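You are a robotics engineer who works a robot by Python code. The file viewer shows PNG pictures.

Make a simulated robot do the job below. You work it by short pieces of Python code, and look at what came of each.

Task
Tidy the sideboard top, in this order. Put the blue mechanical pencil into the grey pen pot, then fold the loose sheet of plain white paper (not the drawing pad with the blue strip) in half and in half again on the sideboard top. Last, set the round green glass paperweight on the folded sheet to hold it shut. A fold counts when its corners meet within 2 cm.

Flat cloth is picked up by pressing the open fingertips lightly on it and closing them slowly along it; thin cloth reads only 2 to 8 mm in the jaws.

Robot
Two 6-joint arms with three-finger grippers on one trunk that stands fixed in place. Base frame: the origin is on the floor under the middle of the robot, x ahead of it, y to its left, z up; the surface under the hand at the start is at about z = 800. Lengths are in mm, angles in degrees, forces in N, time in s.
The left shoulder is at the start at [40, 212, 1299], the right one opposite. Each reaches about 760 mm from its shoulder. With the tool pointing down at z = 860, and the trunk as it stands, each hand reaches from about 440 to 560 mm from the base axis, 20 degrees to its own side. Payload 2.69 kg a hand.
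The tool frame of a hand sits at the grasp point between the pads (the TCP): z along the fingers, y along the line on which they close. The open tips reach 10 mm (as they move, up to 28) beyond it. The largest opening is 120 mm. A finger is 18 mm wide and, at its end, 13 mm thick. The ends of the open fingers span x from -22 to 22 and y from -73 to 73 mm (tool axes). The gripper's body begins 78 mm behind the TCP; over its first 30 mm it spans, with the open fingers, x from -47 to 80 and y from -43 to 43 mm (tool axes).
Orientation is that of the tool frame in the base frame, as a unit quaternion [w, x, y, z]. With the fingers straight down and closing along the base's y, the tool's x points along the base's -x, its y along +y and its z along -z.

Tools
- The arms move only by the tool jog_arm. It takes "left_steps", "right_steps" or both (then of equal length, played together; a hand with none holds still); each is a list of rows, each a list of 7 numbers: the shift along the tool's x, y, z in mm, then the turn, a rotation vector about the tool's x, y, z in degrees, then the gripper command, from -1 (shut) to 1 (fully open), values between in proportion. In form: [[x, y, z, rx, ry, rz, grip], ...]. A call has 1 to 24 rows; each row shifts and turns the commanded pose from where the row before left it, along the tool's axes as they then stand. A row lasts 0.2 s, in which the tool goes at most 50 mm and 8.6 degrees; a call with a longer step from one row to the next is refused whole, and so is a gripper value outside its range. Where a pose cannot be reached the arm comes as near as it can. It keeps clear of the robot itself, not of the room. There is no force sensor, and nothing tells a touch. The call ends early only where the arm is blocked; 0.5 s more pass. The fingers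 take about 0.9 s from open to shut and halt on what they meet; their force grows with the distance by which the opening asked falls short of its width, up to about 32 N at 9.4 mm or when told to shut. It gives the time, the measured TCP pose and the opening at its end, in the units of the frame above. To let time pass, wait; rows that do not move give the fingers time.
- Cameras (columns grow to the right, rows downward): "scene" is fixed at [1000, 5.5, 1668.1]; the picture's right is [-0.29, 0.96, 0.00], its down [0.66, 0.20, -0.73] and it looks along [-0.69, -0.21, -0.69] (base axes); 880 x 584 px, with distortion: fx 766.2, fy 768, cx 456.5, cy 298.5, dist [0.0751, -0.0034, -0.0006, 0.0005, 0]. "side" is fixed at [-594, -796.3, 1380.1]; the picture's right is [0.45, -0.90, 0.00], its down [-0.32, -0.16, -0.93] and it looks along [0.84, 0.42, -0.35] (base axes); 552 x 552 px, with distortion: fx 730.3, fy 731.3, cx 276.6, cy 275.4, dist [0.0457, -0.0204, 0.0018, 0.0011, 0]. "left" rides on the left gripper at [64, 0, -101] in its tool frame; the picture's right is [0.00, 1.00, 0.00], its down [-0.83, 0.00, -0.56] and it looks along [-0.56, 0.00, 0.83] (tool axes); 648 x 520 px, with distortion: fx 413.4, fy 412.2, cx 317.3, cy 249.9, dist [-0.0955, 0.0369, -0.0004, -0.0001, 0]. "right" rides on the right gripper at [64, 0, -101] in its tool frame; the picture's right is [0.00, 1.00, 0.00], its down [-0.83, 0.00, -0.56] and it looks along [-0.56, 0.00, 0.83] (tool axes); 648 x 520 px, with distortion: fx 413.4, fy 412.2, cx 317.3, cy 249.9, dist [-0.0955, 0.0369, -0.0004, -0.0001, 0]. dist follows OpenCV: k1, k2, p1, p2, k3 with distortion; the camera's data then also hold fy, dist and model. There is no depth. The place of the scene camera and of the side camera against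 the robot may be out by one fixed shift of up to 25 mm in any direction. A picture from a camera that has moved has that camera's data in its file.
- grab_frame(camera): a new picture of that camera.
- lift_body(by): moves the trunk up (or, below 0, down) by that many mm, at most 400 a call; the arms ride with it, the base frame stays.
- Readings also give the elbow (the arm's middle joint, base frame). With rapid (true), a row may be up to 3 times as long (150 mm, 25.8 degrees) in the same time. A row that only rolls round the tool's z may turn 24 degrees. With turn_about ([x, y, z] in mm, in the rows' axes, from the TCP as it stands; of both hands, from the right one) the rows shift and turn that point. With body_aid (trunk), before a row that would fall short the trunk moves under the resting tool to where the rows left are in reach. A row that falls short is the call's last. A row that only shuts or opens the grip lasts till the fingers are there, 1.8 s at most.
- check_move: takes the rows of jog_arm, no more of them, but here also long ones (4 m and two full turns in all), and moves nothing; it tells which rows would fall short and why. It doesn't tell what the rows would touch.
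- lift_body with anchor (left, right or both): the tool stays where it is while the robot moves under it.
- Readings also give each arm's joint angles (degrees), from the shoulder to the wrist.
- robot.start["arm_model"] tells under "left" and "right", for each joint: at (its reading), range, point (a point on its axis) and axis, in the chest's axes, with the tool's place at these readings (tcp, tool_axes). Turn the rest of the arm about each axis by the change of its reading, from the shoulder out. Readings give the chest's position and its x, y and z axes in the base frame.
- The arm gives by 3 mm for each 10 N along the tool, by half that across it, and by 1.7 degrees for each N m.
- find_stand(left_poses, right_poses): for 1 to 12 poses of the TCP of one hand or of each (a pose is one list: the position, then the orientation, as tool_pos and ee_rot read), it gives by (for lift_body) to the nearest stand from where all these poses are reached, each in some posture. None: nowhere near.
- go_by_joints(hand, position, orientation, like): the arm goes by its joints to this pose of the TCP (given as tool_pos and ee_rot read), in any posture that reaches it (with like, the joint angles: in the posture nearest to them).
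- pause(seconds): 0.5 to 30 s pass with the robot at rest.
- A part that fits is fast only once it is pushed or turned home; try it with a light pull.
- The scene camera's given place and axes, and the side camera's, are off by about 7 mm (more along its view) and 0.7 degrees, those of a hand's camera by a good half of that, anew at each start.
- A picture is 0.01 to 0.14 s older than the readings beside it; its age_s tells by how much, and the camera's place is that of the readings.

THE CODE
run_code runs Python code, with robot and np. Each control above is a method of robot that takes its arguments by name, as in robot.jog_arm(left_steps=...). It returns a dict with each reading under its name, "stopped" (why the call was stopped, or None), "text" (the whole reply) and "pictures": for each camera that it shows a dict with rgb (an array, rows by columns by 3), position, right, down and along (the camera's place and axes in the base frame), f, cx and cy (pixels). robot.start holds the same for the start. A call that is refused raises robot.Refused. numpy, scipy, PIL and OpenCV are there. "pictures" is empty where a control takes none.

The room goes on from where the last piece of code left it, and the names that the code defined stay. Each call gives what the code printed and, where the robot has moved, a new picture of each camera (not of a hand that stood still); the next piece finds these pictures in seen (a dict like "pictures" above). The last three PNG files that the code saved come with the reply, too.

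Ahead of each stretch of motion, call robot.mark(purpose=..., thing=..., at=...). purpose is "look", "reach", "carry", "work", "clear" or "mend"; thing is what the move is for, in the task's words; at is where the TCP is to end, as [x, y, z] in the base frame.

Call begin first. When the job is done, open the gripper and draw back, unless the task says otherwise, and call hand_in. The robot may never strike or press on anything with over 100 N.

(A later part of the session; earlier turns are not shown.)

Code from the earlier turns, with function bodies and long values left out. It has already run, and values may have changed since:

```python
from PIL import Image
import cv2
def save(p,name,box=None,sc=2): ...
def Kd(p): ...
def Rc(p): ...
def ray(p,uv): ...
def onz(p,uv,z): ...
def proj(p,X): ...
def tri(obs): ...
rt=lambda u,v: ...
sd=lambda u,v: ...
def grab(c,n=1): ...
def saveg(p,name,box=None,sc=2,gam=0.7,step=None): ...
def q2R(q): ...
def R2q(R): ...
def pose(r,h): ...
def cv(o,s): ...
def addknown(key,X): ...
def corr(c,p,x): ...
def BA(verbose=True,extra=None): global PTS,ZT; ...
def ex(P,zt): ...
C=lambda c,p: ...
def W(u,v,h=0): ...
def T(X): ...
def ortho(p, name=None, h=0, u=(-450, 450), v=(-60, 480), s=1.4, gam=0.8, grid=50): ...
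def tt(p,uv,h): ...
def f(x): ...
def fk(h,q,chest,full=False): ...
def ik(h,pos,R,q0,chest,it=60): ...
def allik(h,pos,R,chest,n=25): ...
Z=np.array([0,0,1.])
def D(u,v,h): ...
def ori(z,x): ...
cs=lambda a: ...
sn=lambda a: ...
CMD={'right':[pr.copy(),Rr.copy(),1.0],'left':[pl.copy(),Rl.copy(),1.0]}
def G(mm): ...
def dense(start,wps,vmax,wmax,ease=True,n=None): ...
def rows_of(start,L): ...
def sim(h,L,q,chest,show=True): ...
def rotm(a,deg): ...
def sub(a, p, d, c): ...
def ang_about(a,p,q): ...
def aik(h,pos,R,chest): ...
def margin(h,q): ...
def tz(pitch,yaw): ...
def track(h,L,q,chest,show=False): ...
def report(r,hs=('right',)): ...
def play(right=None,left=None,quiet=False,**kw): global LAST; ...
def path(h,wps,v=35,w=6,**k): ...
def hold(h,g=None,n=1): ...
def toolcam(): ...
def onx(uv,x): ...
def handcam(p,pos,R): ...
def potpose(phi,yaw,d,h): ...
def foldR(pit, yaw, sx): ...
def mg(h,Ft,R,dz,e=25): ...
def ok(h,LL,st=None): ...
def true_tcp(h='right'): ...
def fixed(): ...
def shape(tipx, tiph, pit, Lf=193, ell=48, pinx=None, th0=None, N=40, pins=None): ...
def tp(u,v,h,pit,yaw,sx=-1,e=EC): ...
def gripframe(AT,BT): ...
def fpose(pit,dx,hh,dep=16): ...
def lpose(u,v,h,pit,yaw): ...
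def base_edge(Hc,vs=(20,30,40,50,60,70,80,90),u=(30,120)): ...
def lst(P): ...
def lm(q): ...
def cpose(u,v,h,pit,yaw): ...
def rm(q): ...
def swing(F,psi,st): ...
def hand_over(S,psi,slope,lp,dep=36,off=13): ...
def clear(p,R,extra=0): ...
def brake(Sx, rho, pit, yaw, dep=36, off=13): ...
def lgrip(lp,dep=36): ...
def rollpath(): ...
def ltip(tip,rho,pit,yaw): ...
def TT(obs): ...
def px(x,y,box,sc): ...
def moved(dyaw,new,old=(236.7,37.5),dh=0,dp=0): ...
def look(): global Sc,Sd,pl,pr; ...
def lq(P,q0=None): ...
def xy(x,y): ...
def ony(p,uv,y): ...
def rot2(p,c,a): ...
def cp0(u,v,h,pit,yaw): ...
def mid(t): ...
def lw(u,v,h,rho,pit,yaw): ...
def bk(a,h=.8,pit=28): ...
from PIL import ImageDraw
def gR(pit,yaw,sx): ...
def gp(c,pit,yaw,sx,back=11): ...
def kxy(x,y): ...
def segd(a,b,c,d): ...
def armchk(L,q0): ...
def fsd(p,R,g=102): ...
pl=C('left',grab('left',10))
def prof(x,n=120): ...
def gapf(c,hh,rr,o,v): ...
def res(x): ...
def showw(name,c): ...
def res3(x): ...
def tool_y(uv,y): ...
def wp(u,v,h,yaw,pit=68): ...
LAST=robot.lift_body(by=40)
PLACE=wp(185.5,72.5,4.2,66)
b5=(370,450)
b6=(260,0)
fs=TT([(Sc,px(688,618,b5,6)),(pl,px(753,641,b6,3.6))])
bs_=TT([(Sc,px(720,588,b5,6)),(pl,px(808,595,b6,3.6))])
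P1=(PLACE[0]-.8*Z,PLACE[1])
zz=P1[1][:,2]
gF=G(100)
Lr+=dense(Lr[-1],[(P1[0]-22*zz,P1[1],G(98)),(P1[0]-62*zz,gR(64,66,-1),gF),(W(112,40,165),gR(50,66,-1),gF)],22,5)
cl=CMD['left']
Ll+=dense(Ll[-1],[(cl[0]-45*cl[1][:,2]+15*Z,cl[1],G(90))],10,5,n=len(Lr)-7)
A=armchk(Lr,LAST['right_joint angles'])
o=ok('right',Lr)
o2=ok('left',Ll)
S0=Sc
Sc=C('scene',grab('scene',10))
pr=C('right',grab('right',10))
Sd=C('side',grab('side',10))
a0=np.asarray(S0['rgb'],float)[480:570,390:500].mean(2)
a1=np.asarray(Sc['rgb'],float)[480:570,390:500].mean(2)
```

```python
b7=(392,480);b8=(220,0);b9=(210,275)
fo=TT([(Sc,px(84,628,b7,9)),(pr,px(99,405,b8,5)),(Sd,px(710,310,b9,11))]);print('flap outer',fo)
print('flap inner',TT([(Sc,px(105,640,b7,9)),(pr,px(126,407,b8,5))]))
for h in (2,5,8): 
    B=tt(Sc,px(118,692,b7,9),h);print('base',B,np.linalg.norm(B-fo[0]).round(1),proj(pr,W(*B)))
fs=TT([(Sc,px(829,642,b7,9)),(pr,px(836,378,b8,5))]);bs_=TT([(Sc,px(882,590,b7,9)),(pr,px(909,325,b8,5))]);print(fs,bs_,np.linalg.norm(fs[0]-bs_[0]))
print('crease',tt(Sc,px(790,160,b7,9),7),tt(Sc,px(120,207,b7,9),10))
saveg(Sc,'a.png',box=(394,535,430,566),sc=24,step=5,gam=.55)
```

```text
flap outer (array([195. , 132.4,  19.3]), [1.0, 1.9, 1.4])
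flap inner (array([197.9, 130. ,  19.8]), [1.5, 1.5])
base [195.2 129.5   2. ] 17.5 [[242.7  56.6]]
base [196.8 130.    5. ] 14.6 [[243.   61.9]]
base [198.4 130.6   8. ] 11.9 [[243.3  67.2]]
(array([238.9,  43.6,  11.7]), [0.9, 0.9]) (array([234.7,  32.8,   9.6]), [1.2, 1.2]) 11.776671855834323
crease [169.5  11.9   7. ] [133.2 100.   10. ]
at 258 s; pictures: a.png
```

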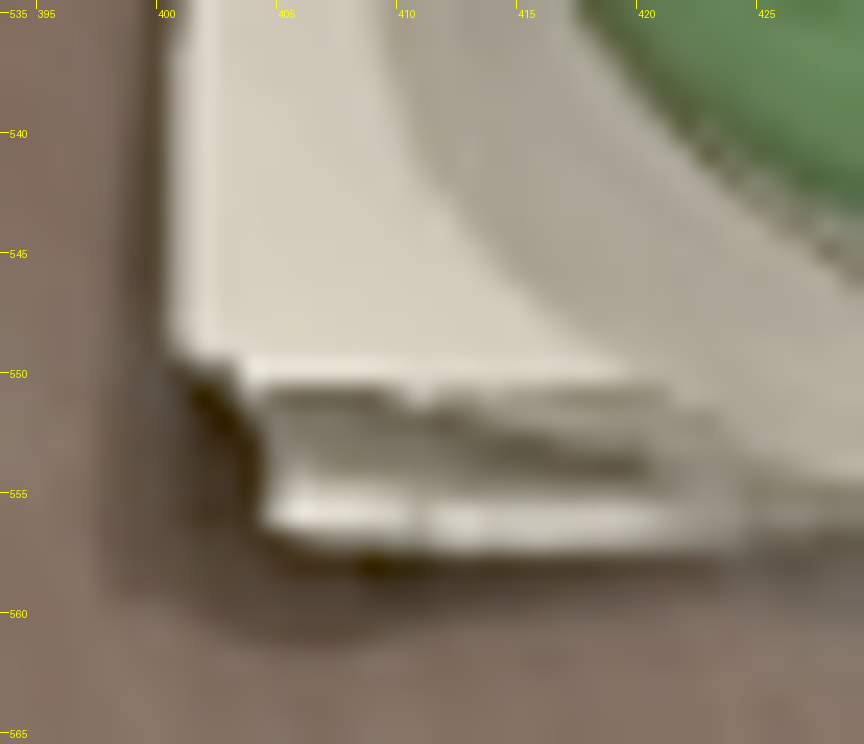

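```python
Sd=C('side',grab('side',30))
box=(258,294,286,330);sc=24
saveg(Sd,'a.png',box=box,sc=sc,step=5,gam=.7)
im=Image.open('a.png');d=ImageDraw.Draw(im)
for nm,P_ in dict(flap=(195,132.4,19.3),b9=(199,131,9),b2=(194,128.5,1.5),cr2=(131,99,1.5),cr10=(133,100,10)).items():
    q=np.ravel(proj(Sd,W(*P_)));X=(q[0]-box[0]+.5)*sc;Y=(q[1]-box[1]+.5)*sc;d.ellipse([X-4,Y-4,X+4,Y+4],outline=(255,0,0));d.text((X+6,Y),nm,fill=(255,0,0))
im.save('a.png')
print(TT([(Sc,px(84,628,b7,9)),(Sd,px(710,310,b9,11))]),TT([(Sc,px(84,628,b7,9)),(pr,px(99,405,b8,5))]))
print('crease open top',TT([(Sc,px(120,207,b7,9)),(Sd,px(640,495,b9,11))]))
```

```text
(array([193.5, 132.6,  18.5]), [0.1, 0.1]) (array([195.4, 132.1,  20.7]), [1.2, 1.2])
crease open top (array([134.9, 100.8,  13. ]), [0.2, 0.2])
at 258 s; pictures: a.png
```

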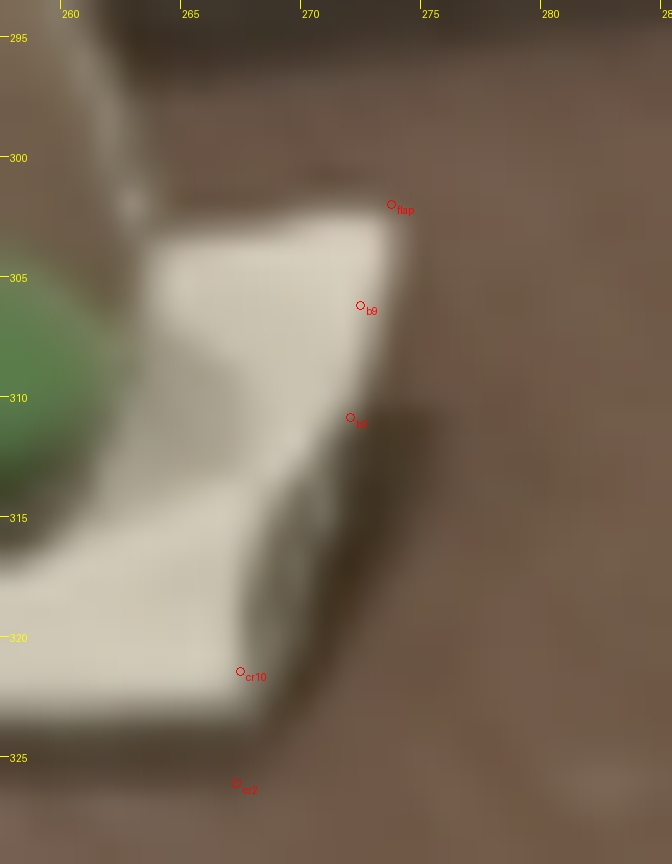

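Request:
hand_in()

```text
Handed in.
```

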